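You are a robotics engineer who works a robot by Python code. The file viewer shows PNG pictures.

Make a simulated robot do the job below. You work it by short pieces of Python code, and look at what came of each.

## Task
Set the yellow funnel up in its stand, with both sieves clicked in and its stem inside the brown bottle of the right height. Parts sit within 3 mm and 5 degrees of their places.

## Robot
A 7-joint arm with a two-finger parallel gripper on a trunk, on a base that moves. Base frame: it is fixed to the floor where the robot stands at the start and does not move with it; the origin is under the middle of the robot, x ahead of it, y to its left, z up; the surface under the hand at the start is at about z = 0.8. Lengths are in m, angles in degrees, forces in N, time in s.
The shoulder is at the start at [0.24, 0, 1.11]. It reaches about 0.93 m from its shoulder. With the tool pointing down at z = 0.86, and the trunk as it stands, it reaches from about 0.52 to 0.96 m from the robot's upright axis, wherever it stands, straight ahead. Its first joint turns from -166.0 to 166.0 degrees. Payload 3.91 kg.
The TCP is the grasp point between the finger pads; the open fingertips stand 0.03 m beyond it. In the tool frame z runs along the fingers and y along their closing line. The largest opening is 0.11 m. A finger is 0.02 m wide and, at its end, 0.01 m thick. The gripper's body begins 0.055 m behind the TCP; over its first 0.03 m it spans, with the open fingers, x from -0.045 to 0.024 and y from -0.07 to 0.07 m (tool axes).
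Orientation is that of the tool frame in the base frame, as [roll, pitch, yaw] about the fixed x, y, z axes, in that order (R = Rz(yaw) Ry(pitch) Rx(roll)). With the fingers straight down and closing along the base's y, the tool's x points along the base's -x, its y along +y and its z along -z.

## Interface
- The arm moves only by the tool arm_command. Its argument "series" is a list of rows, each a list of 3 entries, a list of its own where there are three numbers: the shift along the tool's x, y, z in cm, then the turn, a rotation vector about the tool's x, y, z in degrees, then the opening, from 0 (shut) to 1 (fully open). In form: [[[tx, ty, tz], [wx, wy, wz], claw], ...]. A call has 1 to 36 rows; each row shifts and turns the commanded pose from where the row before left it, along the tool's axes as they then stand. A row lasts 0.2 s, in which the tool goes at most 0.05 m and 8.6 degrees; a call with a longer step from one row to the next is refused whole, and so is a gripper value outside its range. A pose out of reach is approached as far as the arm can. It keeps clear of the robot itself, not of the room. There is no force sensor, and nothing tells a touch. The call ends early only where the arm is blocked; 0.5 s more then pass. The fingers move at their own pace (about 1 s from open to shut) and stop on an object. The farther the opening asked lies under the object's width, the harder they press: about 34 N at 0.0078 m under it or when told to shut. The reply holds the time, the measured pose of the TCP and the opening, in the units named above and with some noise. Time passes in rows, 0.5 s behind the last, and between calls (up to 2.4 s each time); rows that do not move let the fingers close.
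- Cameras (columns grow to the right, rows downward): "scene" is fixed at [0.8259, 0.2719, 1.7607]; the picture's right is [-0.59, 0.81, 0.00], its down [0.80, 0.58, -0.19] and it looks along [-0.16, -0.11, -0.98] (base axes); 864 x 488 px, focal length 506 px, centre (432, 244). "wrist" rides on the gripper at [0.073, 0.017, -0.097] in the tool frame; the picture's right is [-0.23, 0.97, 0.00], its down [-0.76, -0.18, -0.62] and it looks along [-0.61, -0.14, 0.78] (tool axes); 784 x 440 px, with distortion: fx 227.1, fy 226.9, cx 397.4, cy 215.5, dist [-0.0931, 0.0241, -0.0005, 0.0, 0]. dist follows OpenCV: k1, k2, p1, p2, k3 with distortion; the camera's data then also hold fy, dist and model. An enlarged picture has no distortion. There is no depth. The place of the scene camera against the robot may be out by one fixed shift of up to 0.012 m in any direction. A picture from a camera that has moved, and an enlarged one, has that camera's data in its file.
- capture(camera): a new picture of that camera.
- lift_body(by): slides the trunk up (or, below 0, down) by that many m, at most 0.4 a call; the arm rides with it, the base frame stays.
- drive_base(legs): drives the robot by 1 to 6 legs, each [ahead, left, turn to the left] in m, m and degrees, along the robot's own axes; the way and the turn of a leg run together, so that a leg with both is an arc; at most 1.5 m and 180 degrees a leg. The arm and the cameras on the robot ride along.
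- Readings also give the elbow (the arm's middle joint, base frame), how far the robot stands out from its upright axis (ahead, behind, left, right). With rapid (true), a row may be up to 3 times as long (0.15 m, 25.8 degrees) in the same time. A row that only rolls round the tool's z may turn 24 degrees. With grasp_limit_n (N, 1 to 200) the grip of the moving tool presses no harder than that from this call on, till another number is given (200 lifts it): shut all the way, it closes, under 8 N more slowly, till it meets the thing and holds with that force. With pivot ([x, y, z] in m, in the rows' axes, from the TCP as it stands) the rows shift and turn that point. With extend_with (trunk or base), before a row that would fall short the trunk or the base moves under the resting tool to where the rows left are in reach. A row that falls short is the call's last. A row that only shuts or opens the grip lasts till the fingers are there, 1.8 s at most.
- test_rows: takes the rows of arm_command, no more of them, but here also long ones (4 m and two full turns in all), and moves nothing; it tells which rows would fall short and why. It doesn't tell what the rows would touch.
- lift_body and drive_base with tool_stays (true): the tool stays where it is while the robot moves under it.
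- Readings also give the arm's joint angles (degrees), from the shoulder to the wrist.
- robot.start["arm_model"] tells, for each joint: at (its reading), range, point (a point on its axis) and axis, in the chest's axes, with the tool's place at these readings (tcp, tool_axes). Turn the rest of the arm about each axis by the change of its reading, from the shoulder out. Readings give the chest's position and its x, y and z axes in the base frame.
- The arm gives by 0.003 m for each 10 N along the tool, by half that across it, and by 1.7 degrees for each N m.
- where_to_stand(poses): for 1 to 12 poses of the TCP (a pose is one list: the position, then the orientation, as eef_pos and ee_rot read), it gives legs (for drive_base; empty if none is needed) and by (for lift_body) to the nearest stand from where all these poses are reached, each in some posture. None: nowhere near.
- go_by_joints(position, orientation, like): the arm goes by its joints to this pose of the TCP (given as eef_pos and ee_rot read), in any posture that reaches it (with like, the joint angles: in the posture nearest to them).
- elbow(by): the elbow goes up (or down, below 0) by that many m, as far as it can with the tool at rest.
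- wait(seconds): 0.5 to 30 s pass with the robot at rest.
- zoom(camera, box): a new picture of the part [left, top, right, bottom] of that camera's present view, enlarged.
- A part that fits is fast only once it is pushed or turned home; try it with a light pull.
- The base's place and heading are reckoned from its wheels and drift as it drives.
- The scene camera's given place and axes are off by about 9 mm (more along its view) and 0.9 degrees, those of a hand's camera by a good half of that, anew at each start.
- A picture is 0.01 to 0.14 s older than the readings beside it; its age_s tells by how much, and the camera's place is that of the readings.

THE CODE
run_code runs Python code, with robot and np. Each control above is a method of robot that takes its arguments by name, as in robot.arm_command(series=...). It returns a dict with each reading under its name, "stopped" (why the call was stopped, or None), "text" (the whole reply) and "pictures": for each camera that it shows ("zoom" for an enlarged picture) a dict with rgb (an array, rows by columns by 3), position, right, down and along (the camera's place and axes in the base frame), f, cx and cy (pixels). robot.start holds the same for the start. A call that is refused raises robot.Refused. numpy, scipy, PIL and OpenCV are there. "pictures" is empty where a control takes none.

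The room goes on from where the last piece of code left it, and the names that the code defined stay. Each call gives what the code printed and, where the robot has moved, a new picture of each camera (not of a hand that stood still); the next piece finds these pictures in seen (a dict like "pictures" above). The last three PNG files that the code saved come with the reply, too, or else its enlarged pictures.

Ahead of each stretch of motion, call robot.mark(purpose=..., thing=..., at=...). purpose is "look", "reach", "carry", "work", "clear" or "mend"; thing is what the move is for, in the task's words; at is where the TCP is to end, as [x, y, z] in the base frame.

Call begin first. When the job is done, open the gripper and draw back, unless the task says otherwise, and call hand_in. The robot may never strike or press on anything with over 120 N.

Request:
begin()

```text
The code runs in /workdir/runs/start0.
time_s: 0.0
eef_pos: [0.5558, -0.0112, 1.1645]
ee_rot: [180.0, 0.1, 180.0]
width: 0.1099
joint angles: [-65.8, 108.7, 54.6, 122.4, 53.8, 106.9, 111.8]
elbow: [0.4062, 0.2943, 1.2469]
trunk travel left (down, up): [-0.625, 0.057]
robot x, y, heading: [-0.0, -0.0036, 0.2]
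stands out: [0.602, 0.34, 0.357, 0.34]
chest position: [0.1387, -0.0005, 1.1111]
chest axes: [[1.0, 0.0, 0.0], [0.0, 1.0, 0.0], [0.0, 0.0, 1.0]]
at 0 s; pictures: scene, wrist
```

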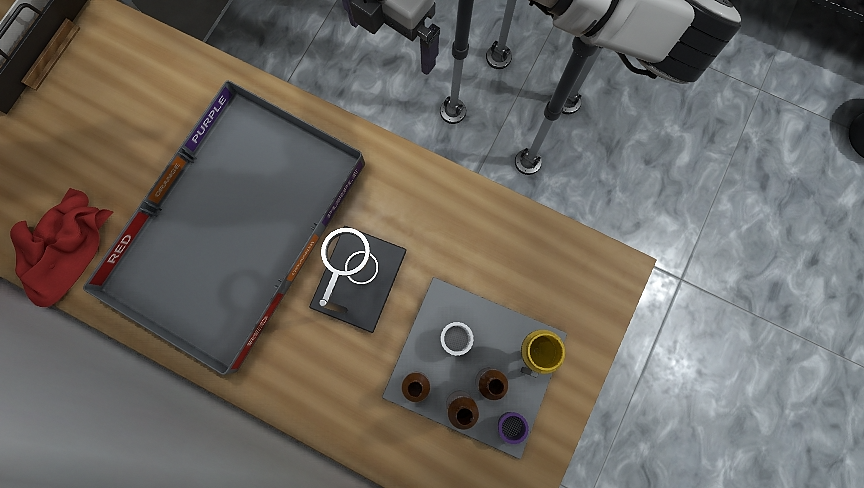

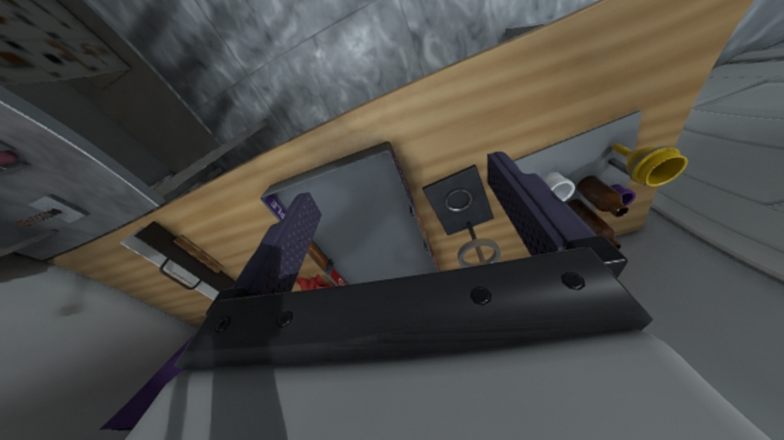

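```python
from PIL import Image
import os, json
print(robot.start.keys())
print(robot.start['arm_model'])
for k,v in robot.start['pictures'].items():
    print(k, {a:b for a,b in v.items() if a!='rgb'})
z1=robot.zoom(camera='scene', box=[370,300,590,470])
z2=robot.zoom(camera='scene', box=[285,210,425,350])
z3=robot.zoom(camera='wrist', box=[520,100,720,260])
for z in (z1,z2,z3):
    p=z['pictures']['zoom']; print(p['rgb'].shape,{a:b for a,b in p.items() if a!='rgb'})
```

```text
dict_keys(['stopped', 'text', 'time_s', 'eef_pos', 'ee_rot', 'width', 'joint angles', 'elbow', 'trunk travel left (down, up)', 'robot x, y, heading', 'stands out', 'chest position', 'chest axes', 'pictures', 'arm_model'])
{'at': [-65.79, 108.75, 54.6, 122.43, 53.78, 106.91, 111.77], 'range': [[-164.0, 164.0], [-66.0, 124.0], [-147.0, 147.0], [2.0, 147.0], [-164.0, 164.0], [-115.0, 115.0], [-172.0, 172.0]], 'point': [[0.1, 0.0, 0.1], [0.1, 0.0, 0.0], [0.1419, 0.0933, 0.0347], [0.2634, 0.2931, 0.135], [0.3284, 0.2069, 0.1885], [0.4153, -0.0106, 0.2596], [0.4152, -0.0106, 0.1896]], 'axis': [[0.0, 0.0, -1.0], [0.912, -0.4101, 0.0], [0.3884, 0.8636, 0.3214], [0.6358, 0.0013, -0.7719], [0.3547, -0.8886, 0.2907], [0.9287, 0.3708, 0.0], [0.0, 0.0002, -1.0]], 'slides': [False, False, False, False, False, False, False], 'tcp': [0.4152, -0.0106, 0.0546], 'tool_axes': [[-1.0, 0.0001, 0.0], [0.0001, 1.0, 0.0002], [0.0, 0.0002, -1.0]]}
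scene {'position': array([0.8259, 0.2719, 1.7607]), 'right': array([-0.5862,  0.8102,  0.    ]), 'down': array([ 0.7951,  0.5753, -0.1918]), 'along': array([-0.1554, -0.1124, -0.9814]), 'f': 506.3, 'cx': 432.0, 'cy': 244.0, 'age_s': 0.091}
wrist {'position': array([0.4814, 0.0065, 1.2635]), 'right': array([2.274e-01, 9.738e-01, 4.000e-04]), 'down': array([ 0.7614, -0.1781,  0.6233]), 'along': array([ 0.6071, -0.1415, -0.7819]), 'f': 227.1, 'cx': 397.4, 'cy': 215.5, 'fy': 226.9, 'dist': array([-0.0931,  0.0241, -0.0005,  0.    ,  0.    ]), 'model': 'radial', 'age_s': 0.074}
(488, 864, 3) {'position': array([0.8259, 0.2719, 1.7607]), 'right': array([-0.5862,  0.8102,  0.    ]), 'down': array([ 0.7951,  0.5753, -0.1918]), 'along': array([-0.1554, -0.1124, -0.9814]), 'f': 1453.4, 'cx': 294.2, 'cy': -160.8, 'age_s': 0.091}
(488, 864, 3) {'position': array([0.8259, 0.2719, 1.7607]), 'right': array([-0.5862,  0.8102,  0.    ]), 'down': array([ 0.7951,  0.5753, -0.1918]), 'along': array([-0.1554, -0.1124, -0.9814]), 'f': 1764.8, 'cx': 700.4, 'cy': 118.5, 'age_s': 0.091}
(443, 784, 3) {'position': array([0.4814, 0.0065, 1.2635]), 'right': array([2.274e-01, 9.738e-01, 4.000e-04]), 'down': array([ 0.7614, -0.1781,  0.6233]), 'along': array([ 0.6071, -0.1415, -0.7819]), 'f': 575.4, 'cx': -214.0, 'cy': 319.2, 'age_s': 0.074}
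at 0 s; pictures: 002_zoom.png, 003_zoom.png, 004_zoom.png
```

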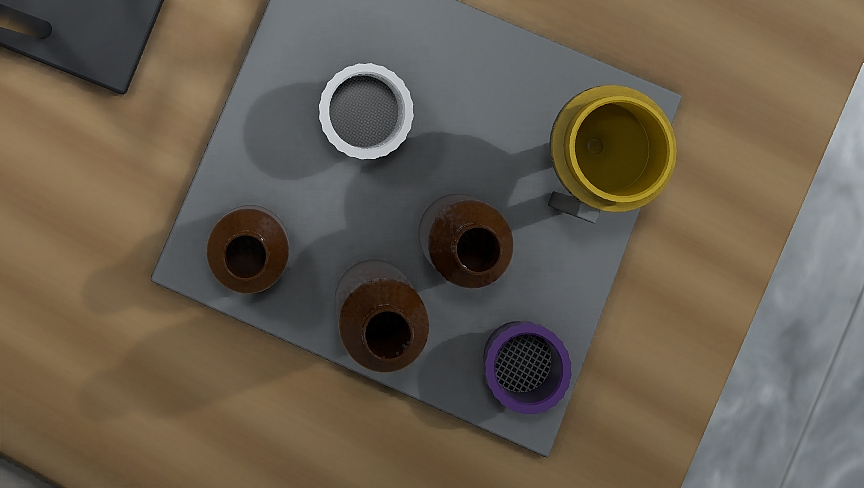

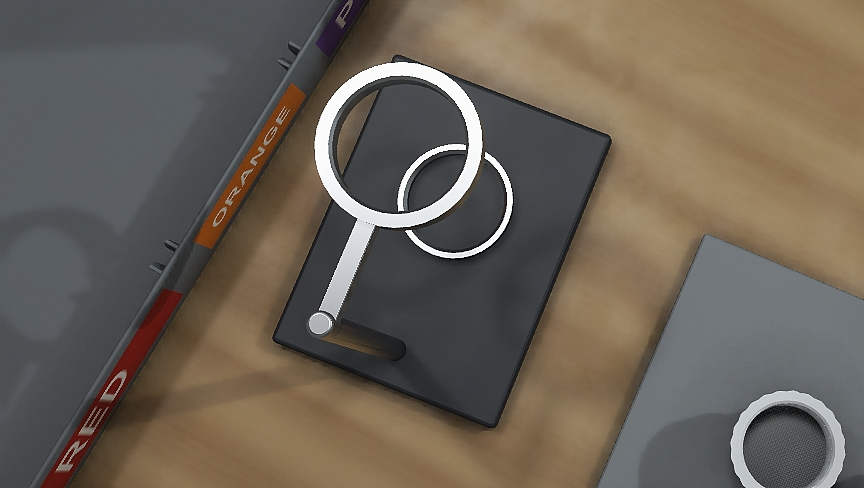

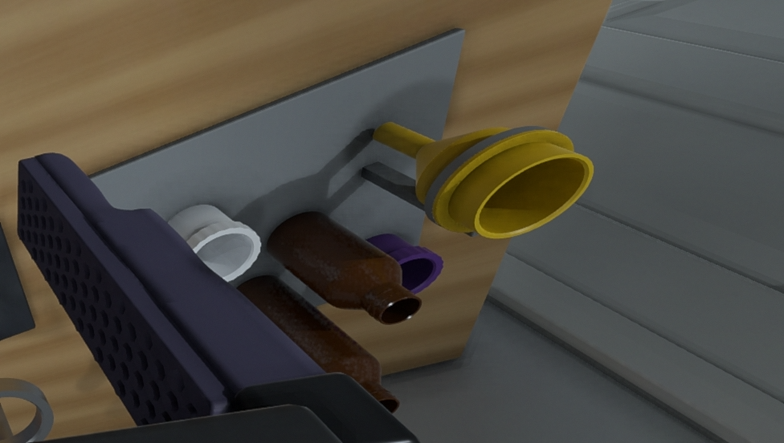

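```python
def Z(cam, box, name=None):
    p=robot.zoom(camera=cam, box=box)['pictures']['zoom']
    if name: Image.fromarray(p['rgb']).save(name)
    return p
zs={}
zs['fun']=Z('scene',[505,320,585,385])
zs['wh']=Z('scene',[425,315,490,365])
zs['pu']=Z('scene',[480,403,545,453])
```

```text
at 0 s; pictures: 005_zoom.png, 006_zoom.png, 007_zoom.png
```

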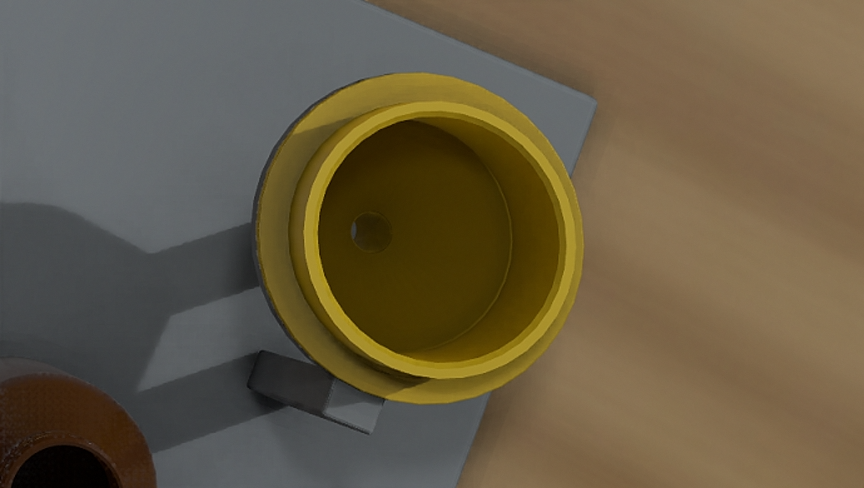

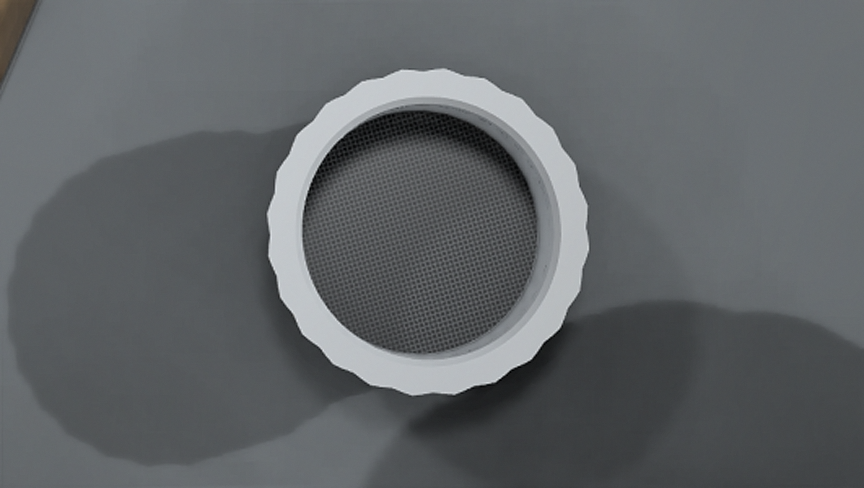

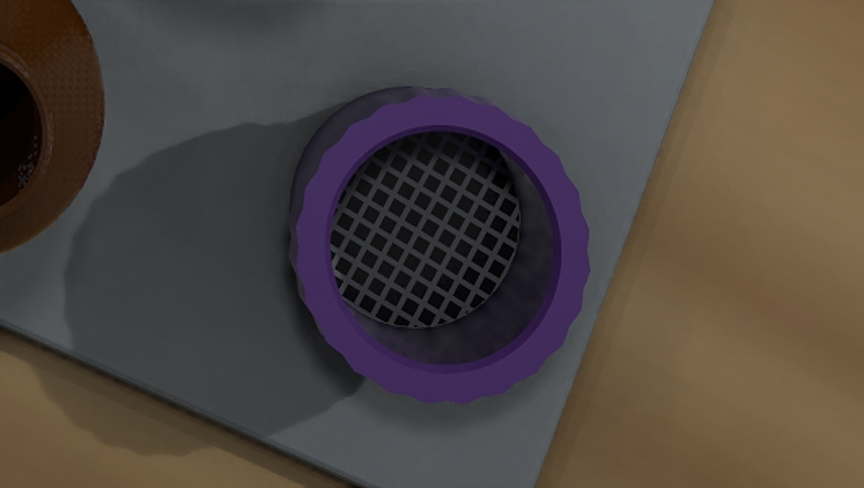

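```python
zs['wst']=Z('wrist',[410,155,530,275])
zs['wfun']=Z('wrist',[600,130,700,200])
zs['wb']=Z('wrist',[530,160,650,255])
```

```text
at 0 s; pictures: 008_zoom.png, 009_zoom.png, 010_zoom.png
```

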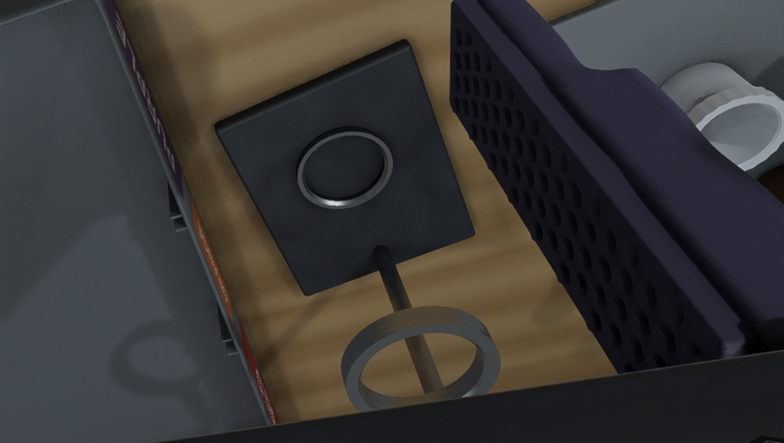

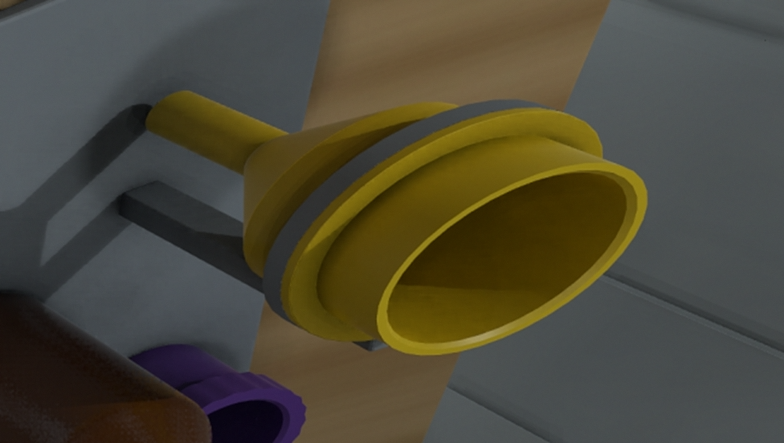

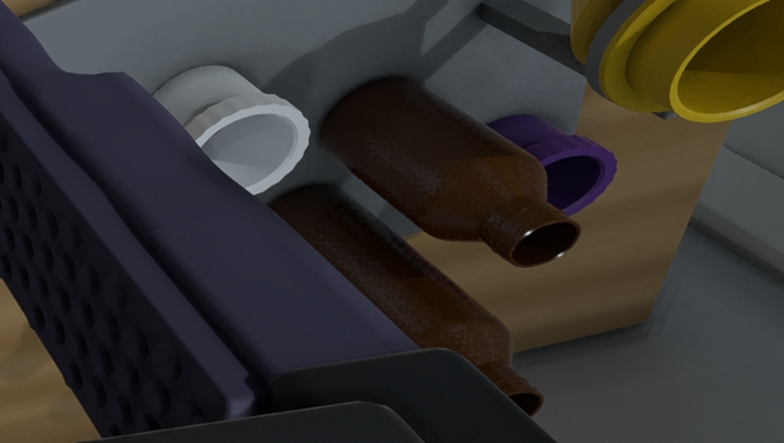

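```python
import cv2
from scipy.spatial.transform import Rotation as Rot
from scipy.optimize import least_squares
np.set_printoptions(precision=4,suppress=True,linewidth=160)
def ray(p,u,v):
    if 'dist' in p and p.get('dist') is not None:
        K=np.array([[p['f'],0,p['cx']],[0,p.get('fy',p['f']),p['cy']],[0,0,1]])
        x,y=cv2.undistortPointsIter(np.array([[[u,v]]],float),K,np.array(p['dist']),None,None,(3,100,1e-9))[0,0]
    else:
        x=(u-p['cx'])/p['f']; y=(v-p['cy'])/p['f']
    d=p['right']*x+p['down']*y+p['along']
    return np.array(p['position']), d/np.linalg.norm(d)
def onz(p,u,v,z):
    o,d=ray(p,u,v); return o+d*(z-o[2])/d[2]
def proj(p,X):
    X=np.atleast_2d(X)-p['position']
    x=X@p['right']/(X@p['along']); y=X@p['down']/(X@p['along'])
    if 'dist' in p and p.get('dist') is not None:
        k1,k2,p1,p2,k3=p['dist']; r2=x*x+y*y; s=1+k1*r2+k2*r2**2+k3*r2**3
        x,y=x*s+2*p1*x*y+p2*(r2+2*x*x), y*s+p1*(r2+2*y*y)+2*p2*x*y
    return np.c_[p['cx']+p['f']*x,p['cy']+p.get('fy',p['f'])*y]
def tri(obs):
    A=np.zeros((3,3));b=np.zeros(3);R=[]
    for p,u,v in obs:
        o,d=ray(p,u,v);M=np.eye(3)-np.outer(d,d);A+=M;b+=M@o;R.append((o,M))
    X=np.linalg.solve(A,b)
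    return X,[round(float(np.linalg.norm(M@(X-o))),4) for o,M in R]
zs['mat']=z1['pictures']['zoom']; zs['st']=z2['pictures']['zoom']; zs['wmat']=z3['pictures']['zoom']
for a,b in [((397,55),(215,125)),((611,135),(408,41)),((497,428),(474,235)),((273,340),(305,294)),((456,201),(345,169)),((398,144),(421,372))]:
    print('stand',tri([(zs['st'],*a),(zs['wst'],*b)]))
print('mat',tri([(zs['mat'],681,95),(zs['wmat'],464,30)]))
print('funnel top',tri([(zs['fun'],437,240),(zs['wfun'],512,258)]))
print('bottle mid',tri([(zs['mat'],478,249),(zs['wb'],546,243)]))
print('bottle tall',tri([(zs['mat'],388,334),(zs['wb'],515,400)]))
print('white',tri([(zs['wh'],428,232),(zs['wb'],250,150)]))
print('purple',tri([(zs['pu'],443,249),(zs['wb'],565,180)]))
print(os.listdir('.'))
```

```text
stand (array([0.7487, 0.0067, 0.8339]), [0.0063, 0.0063])
stand (array([0.7181, 0.1254, 0.8318]), [0.0077, 0.0077])
stand (array([0.8771, 0.1684, 0.8315]), [0.0084, 0.0084])
stand (array([0.9077, 0.0477, 0.832 ]), [0.006, 0.006])
stand (array([0.7943, 0.0821, 0.8415]), [0.0068, 0.0068])
stand (array([0.7947, 0.081 , 1.009 ]), [0.0056, 0.0056])
mat (array([0.6743, 0.4554, 0.8221]), [0.0086, 0.0086])
funnel top (array([0.7371, 0.4211, 0.9421]), [0.0069, 0.0069])
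bottle mid (array([0.8264, 0.3882, 0.9342]), [0.0071, 0.0071])
bottle tall (array([0.8875, 0.3711, 0.968 ]), [0.0046, 0.0046])
white (array([0.7986, 0.2982, 0.871 ]), [0.0061, 0.0061])
purple (array([0.8635, 0.4635, 0.8599]), [0.0049, 0.0049])
['now.json', '.link', '.new', '.mark', '.shown', 'printed.txt', 'pics']
at 0 s; pictures: none, as the robot has not moved
```

```python
zs['grip0']=Z('scene',[325,0,469,81])
zs['bot']=Z('scene',[385,355,529,436])
zs['wfing']=Z('wrist',[180,130,660,380])
```

```text
at 0 s; pictures: 011_zoom.png, 012_zoom.png, 013_zoom.png
```

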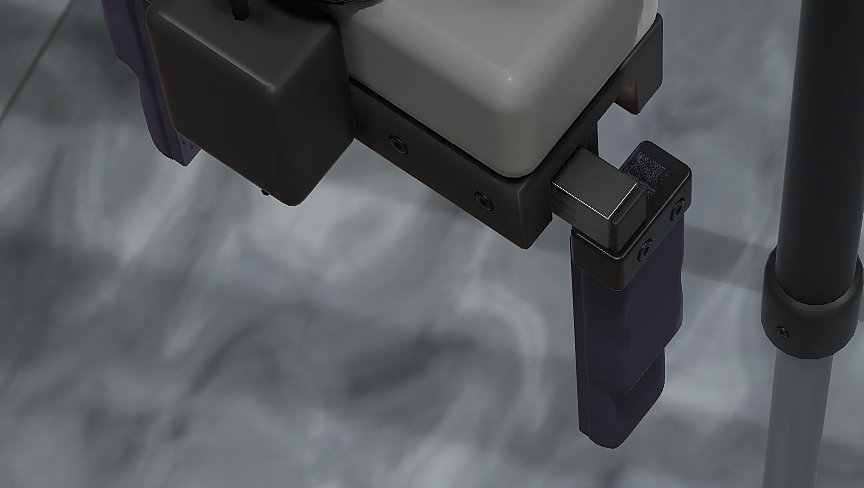

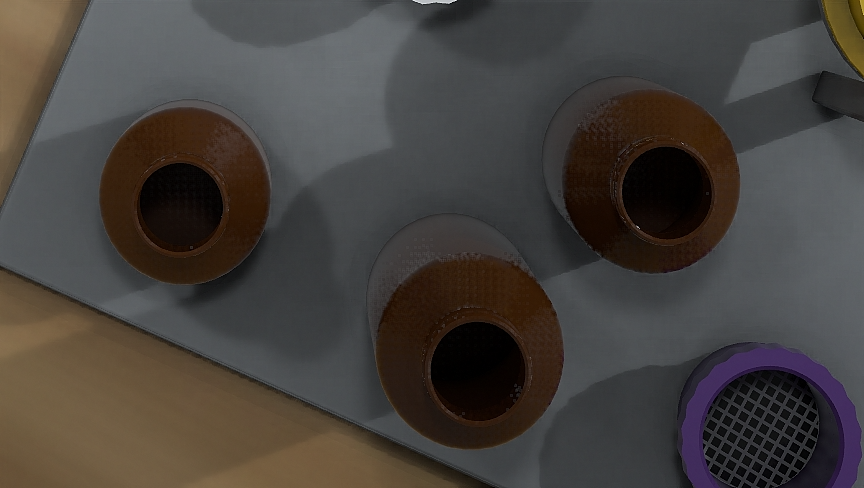

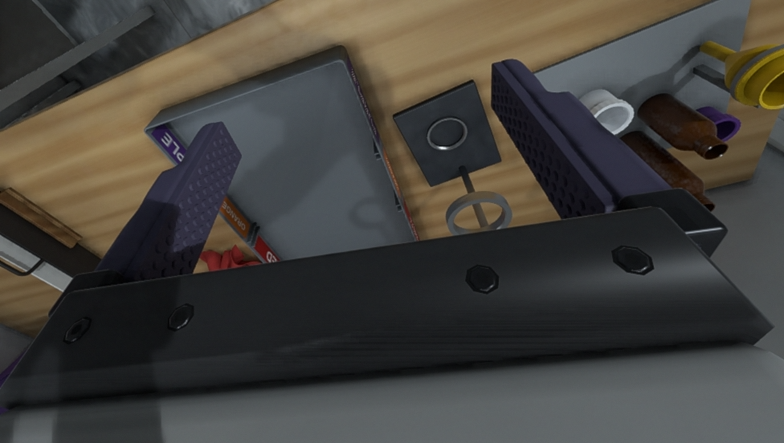

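```python
for i in range(5):
    r=robot.capture(camera='wrist')
    p=r['pictures']['wrist']
    print({k:v for k,v in r.items() if k not in('pictures','text')})
    print(p['position'],p['right'],p['down'],p['along'])
print(r['text'])
```

```text
{'stopped': None, 'taken': ''}
[0.4814 0.0065 1.2635] [0.2274 0.9738 0.0004] [ 0.7614 -0.1781  0.6233] [ 0.6071 -0.1415 -0.7819]
{'stopped': None, 'taken': ''}
[0.4814 0.0065 1.2635] [0.2274 0.9738 0.0004] [ 0.7614 -0.1781  0.6233] [ 0.6071 -0.1415 -0.7819]
{'stopped': None, 'taken': ''}
[0.4814 0.0065 1.2635] [0.2274 0.9738 0.0004] [ 0.7614 -0.1781  0.6233] [ 0.6071 -0.1415 -0.7819]
{'stopped': None, 'taken': ''}
[0.4814 0.0065 1.2635] [0.2274 0.9738 0.0004] [ 0.7614 -0.1781  0.6233] [ 0.6071 -0.1415 -0.7819]
{'stopped': None, 'taken': ''}
[0.4814 0.0065 1.2635] [0.2274 0.9738 0.0004] [ 0.7614 -0.1781  0.6233] [ 0.6071 -0.1415 -0.7819]
taken
at 0 s; pictures: none, as the robot has not moved
```

```python
def Zc(cam,u,v,s=6):
    W,H=(864,488) if cam=='scene' else (784,440)
    w,h=W/s,H/s
    l=int(round(min(max(u-w/2,0),W-w))); t=int(round(min(max(v-h/2,0),H-h)))
    return robot.zoom(camera=cam,box=[l,t,int(min(W,l+round(w))),int(min(H,t+round(h)))])['pictures']['zoom']
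def mosaic(cam,box,s=6):
    """stitch sharp zooms into one pinhole picture (scene only)"""
    l,t,r,b=box
    base=robot.capture(camera=cam)['pictures'][cam]
    f=base['f']*s; cx=(base['cx']-l)*s; cy=(base['cy']-t)*s
    out=np.zeros(((b-t)*s,(r-l)*s,3),np.uint8)
    for v in np.arange(t+36,b+36,72):
        for u in np.arange(l+66,r+66,132):
            p=Zc(cam,u,v,s); k=f/p['f']
            M=np.array([[k,0,cx-k*p['cx']],[0,k,cy-k*p['cy']]])
            w=cv2.warpAffine(p['rgb'],M,out.shape[1::-1],flags=cv2.INTER_CUBIC)
            m=np.zeros(p['rgb'].shape[:2],np.uint8); m[3:-3,3:-3]=1
            m=cv2.warpAffine(m,M,out.shape[1::-1],flags=cv2.INTER_NEAREST)>0
            out[m]=w[m]
    q=dict(base); q.update(rgb=out,f=f,cx=cx,cy=cy); return q
S0=mosaic('scene',[300,216,576,468])
Image.fromarray(S0['rgb']).save('S0.png')
print(S0['rgb'].shape,S0['f'],S0['cx'],S0['cy'])
```

```text
(1512, 1656, 3) 3037.8 792.0 168.0
at 0 s; pictures: S0.png
```

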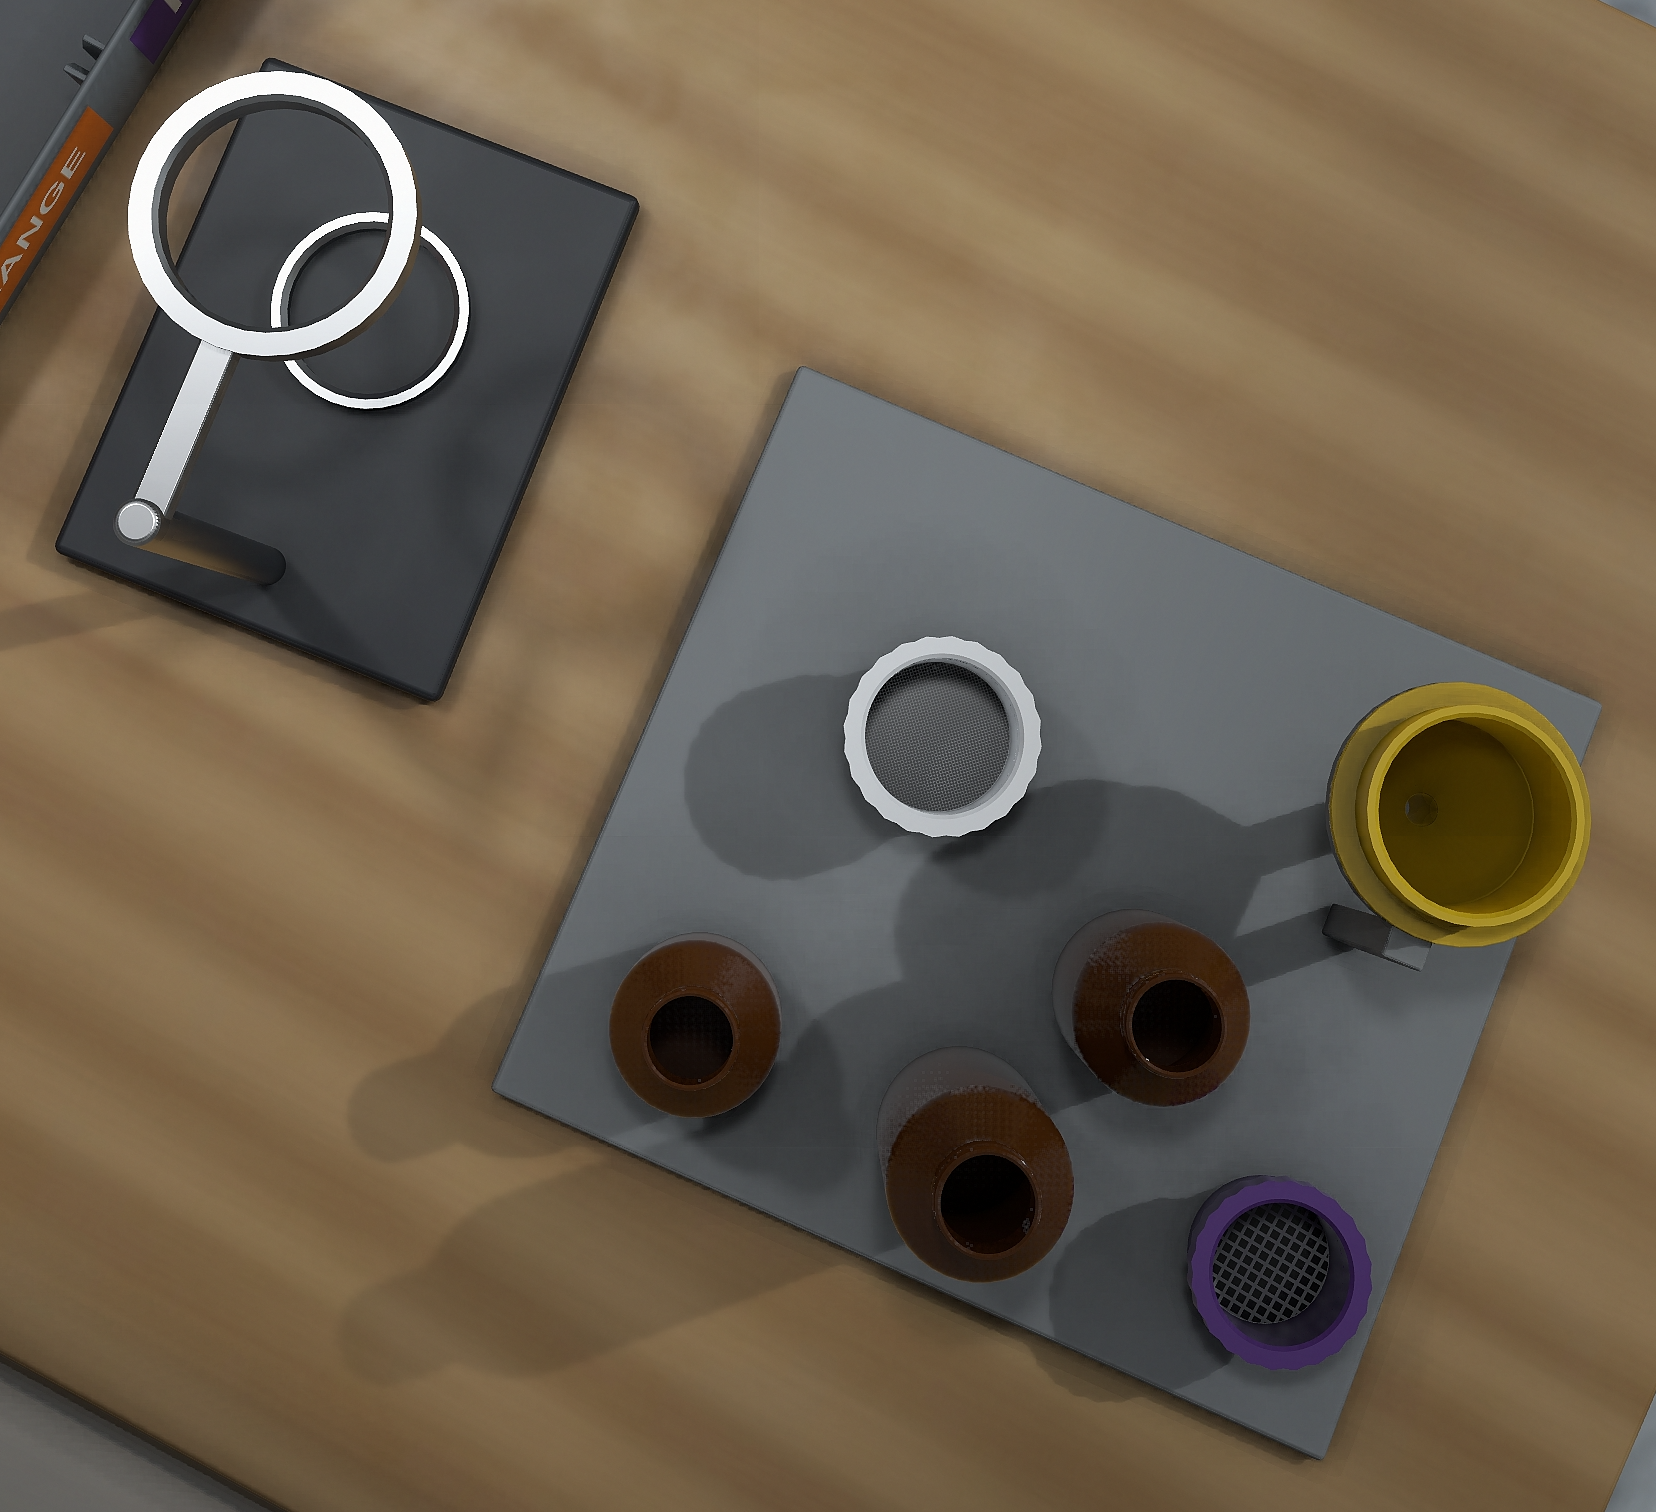

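```python
sc=robot.start['pictures']['scene']
for uv in [(452,110),(498,55),(527,160),(570,103),(835,130),(850,160),(850,100),(760,60),(864,85),(680,10)]:
    print(uv,onz(sc,*uv,0.0))
for uv in [(657,260),(200,40),(562,487),(0,278),(380,487)]:
    print(uv,onz(sc,*uv,0.815))
for uv in [(228,81),(364,152),(232,375),(84,290)]:
    print('tray',uv,onz(sc,*uv,0.87))
a=robot.zoom(camera='scene',box=[420,0,864,250])
```

```text
(452, 110) [ 0.09   -0.1683  0.    ]
(498, 55) [-0.1971 -0.1568  0.    ]
(527, 160) [0.0892 0.1684 0.    ]
(570, 103) [-0.1922  0.1736 -0.    ]
(835, 130) [-0.6773  1.0281  0.    ]
(850, 160) [-0.6042  1.1268  0.    ]
(850, 100) [-0.8183  1.0182  0.    ]
(760, 60) [-0.7657  0.6647  0.    ]
(864, 85) [-0.9044  1.0331  0.    ]
(680, 10) [-0.7716  0.3085  0.    ]
(657, 260) [0.4516 0.5265 0.815 ]
(200, 40) [ 0.6092 -0.4765  0.815 ]
(562, 487) [0.8926 0.5994 0.815 ]
(0, 278) [ 1.2046 -0.4558  0.815 ]
(380, 487) [1.0782 0.3428 0.815 ]
tray (228, 81) [ 0.6562 -0.3325  0.87  ]
tray (364, 152) [ 0.6178 -0.0346  0.87  ]
tray (232, 375) [1.0694 0.0269 0.87  ]
tray (84, 290) [ 1.111  -0.2783  0.87  ]
at 0 s; pictures: 032_zoom.png
```

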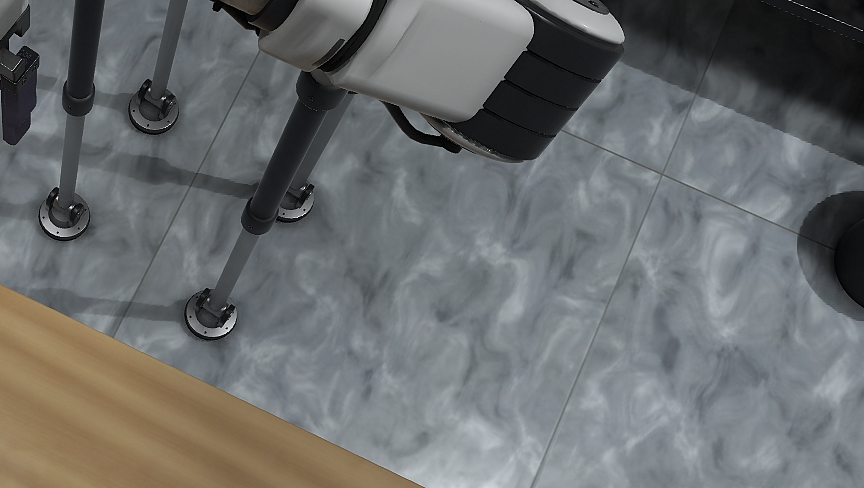

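```python
AM=robot.start['arm_model']
q0=np.array(AM['at']); JP=np.array(AM['point']); JA=np.array(AM['axis']); JA/=np.linalg.norm(JA,axis=1)[:,None]
RNG=np.array(AM['range'])
def fk(q):
    R=np.eye(3);t=np.zeros(3);pts=[]
    for i in range(7):
        pts.append(R@JP[i]+t)
        Ri=Rot.from_rotvec(JA[i]*np.radians(q[i]-q0[i])).as_matrix()
        t=t+R@(JP[i]-Ri@JP[i]); R=R@Ri
    return R@np.array(AM['tcp'])+t, R@np.array(AM['tool_axes']).T, np.array(pts)
def Rz(a): return Rot.from_euler('z',a,degrees=True).as_matrix()
def Ry(a): return Rot.from_euler('y',a,degrees=True).as_matrix()
RD=np.diag([-1.,1,-1])
def Rtool(h,th,roll=0):  # heading, tilt forward from straight down, roll about the tool axis
    return Rz(h)@Ry(-th)@RD@Rz(roll)
def ik(P,R,base,qi,zc=1.111):
    Rb=Rz(base[2]); c=np.array([base[0],base[1],zc])+Rb@np.array([0.1387,0,0])
    Pl=Rb.T@(np.array(P)-c); Rl=Rb.T@R
    def f(q):
        p,r,_=fk(q)
        return np.r_[(p-Pl)*100,Rot.from_matrix(r@Rl.T).as_rotvec()*30,(q-qi)*0.002]
    s=least_squares(f,np.clip(qi,RNG[:,0]+1,RNG[:,1]-1),bounds=(RNG[:,0],RNG[:,1]))
    p,r,pts=fk(s.x)
    return s.x,np.linalg.norm(s.fun[:6]),(Rb@pts.T).T+c
for base in [(0.05,0.15,0),(0.05,0.22,0),(0.04,0.12,15)]:
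    print(base)
    q=q0.copy()
    for nm,P,R in [('pre',(0.76,0.30,1.0),Rtool(45,45)),('bottle',(0.82,0.38,0.90),Rtool(50,60)),('lift',(0.82,0.38,1.0),Rtool(50,60)),('seat',(0.79,0.08,0.91),Rtool(15,60)),('fun',(0.737,0.42,0.95),Rtool(10,0)),('ring',(0.795,0.08,1.05),Rtool(10,0)),('purple',(0.865,0.465,0.86),Rtool(10,0))]:
        q,e,pts=ik(P,R,base,q); print(nm,q.round(0),round(e,3),pts[3])
```

```text
(0.05, 0.15, 0)
pre [-72. 100.  89. 129. 126.  94.  78.] 0.001 [0.4299 0.4772 1.1731]
bottle [-69.  93. 109. 116. 155.  88.  70.] 0.0 [0.4509 0.4732 1.1177]
lift [-71. 100.  97. 119. 144.  90.  77.] 0.0 [0.4359 0.475  1.1704]
seat [-45.  91. 108. 131. 159.  93.  72.] 0.0 [0.5681 0.3797 1.1064]
fun [-78.  80.  75.  98.  98. 106. 152.] 0.001 [0.3956 0.4917 1.0595]
ring [-39.  92.  71.  97.  85. 109. 111.] 0.001 [0.5876 0.352  1.1372]
purple [-59.  82.  85.  60.  99.  91. 169.] 0.001 [0.5044 0.4369 1.0662]
(0.05, 0.22, 0)
pre [-62. 102.  90. 129. 122. 100.  69.] 0.001 [0.4864 0.5136 1.1853]
bottle [-59.  96. 111. 118. 150.  94.  62.] 0.0 [0.5022 0.5108 1.1374]
lift [-62. 104.  99. 121. 139.  96.  69.] 0.0 [0.4827 0.5147 1.1908]
seat [-31.  94. 109. 126. 153.  98.  65.] 0.0 [0.6138 0.3779 1.1246]
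fun [-75.  80.  76. 105.  96. 106. 141.] 0.001 [0.4154 0.5548 1.059 ]
ring [-30.  93.  72.  94.  85. 108. 106.] 0.001 [0.6149 0.3729 1.1427]
purple [-58.  82.  86.  71.  99.  91. 158.] 0.001 [0.5056 0.5055 1.0635]
(0.04, 0.12, 15)
pre [-51. 101.  90. 126. 124.  96.  75.] 0.001 [0.4474 0.4899 1.179 ]
bottle [-47.  94. 110. 114. 152.  89.  68.] 0.0 [0.4665 0.4855 1.1258]
lift [-50. 102.  99. 116. 142.  91.  74.] 0.0 [0.4503 0.4883 1.1788]
seat [-23.  93. 108. 126. 156.  93.  69.] 0.0 [0.5745 0.3777 1.1163]
fun [-59.  81.  76.  98.  97. 105. 148.] 0.001 [0.4004 0.5161 1.0641]
ring [-19.  93.  72.  91.  86. 108. 111.] 0.001 [0.5875 0.3535 1.1411]
purple [-40.  82.  85.  60.  99.  91. 166.] 0.001 [0.5035 0.4549 1.0665]
at 0 s; pictures: none, as the robot has not moved
```

```python
def virt(base,dirv,f,W,H,up=None):
    """virtual pinhole camera at the same place, looking along dirv"""
    a=np.array(dirv,float); a/=np.linalg.norm(a)
    upv=np.array([0,0,1.]) if up is None else np.array(up,float)
    r=np.cross(a,upv); r/=np.linalg.norm(r); d=np.cross(a,r)
    return dict(position=np.array(base['position']),right=r,down=d,along=a,f=f,cx=W/2,cy=H/2,W=W,H=H)
def Rcam(p):
    R=np.c_[p['right'],p['down'],p['along']]; U,_,Vt=np.linalg.svd(R); return U@Vt
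def Kc(p): return np.array([[p['f'],0,p['cx']-0.5],[0,p['f'],p['cy']-0.5],[0,0,1]])
def wview(target,f,W,H,s=4,up=None):
    base=robot.capture(camera='wrist')['pictures']['wrist']
    V=virt(base,np.array(target)-base['position'],f,W,H,up)
    gu,gv=np.meshgrid(np.linspace(0,W,60),np.linspace(0,H,60))
    D=(V['right'][None]*((gu.ravel()-V['cx'])/f)[:,None]+V['down'][None]*((gv.ravel()-V['cy'])/f)[:,None]+V['along'])
    ok=D@base['along']>0.25
    uv=proj(base,base['position']+D[ok])
    uv=uv[(uv[:,0]>=0)&(uv[:,0]<784)&(uv[:,1]>=0)&(uv[:,1]<440)]
    w,h=784/s*0.72,440/s*0.62
    cells=set((int((u-uv[:,0].min())//w),int((v-uv[:,1].min())//h)) for u,v in uv)
    out=np.zeros((H,W,3),np.uint8); best=np.zeros((H,W),np.float32)
    for i,j in sorted(cells):
        p=Zc('wrist',uv[:,0].min()+(i+.5)*w,uv[:,1].min()+(j+.5)*h,s)
        Hm=Kc(V)@Rcam(V).T@Rcam(p)@np.linalg.inv(Kc(p))
        im=cv2.warpPerspective(p['rgb'],Hm,(W,H),flags=cv2.INTER_CUBIC)
        hh,ww=p['rgb'].shape[:2]
        m=np.minimum.outer(np.minimum(np.arange(hh),np.arange(hh)[::-1]),np.minimum(np.arange(ww),np.arange(ww)[::-1])).astype(np.float32)
        m=cv2.warpPerspective(m,Hm,(W,H))
        k=m>best; out[k]=im[k]; best[k]=m[k]
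    V['rgb']=out; V['cam']={k:base[k] for k in('position','right','down','along')}
    return V
def save(p,name,gamma=0.7):
    im=(255*(p['rgb']/255.)**gamma).astype(np.uint8); Image.fromarray(im).save(name)
W0a=wview((0.79,0.39,0.88),2600,1400,1000,s=6); save(W0a,'W0a.png')
W0b=wview((0.81,0.08,0.91),1700,1000,1000,s=6); save(W0b,'W0b.png')
```

```text
at 0 s; pictures: W0a.png, W0b.png
```

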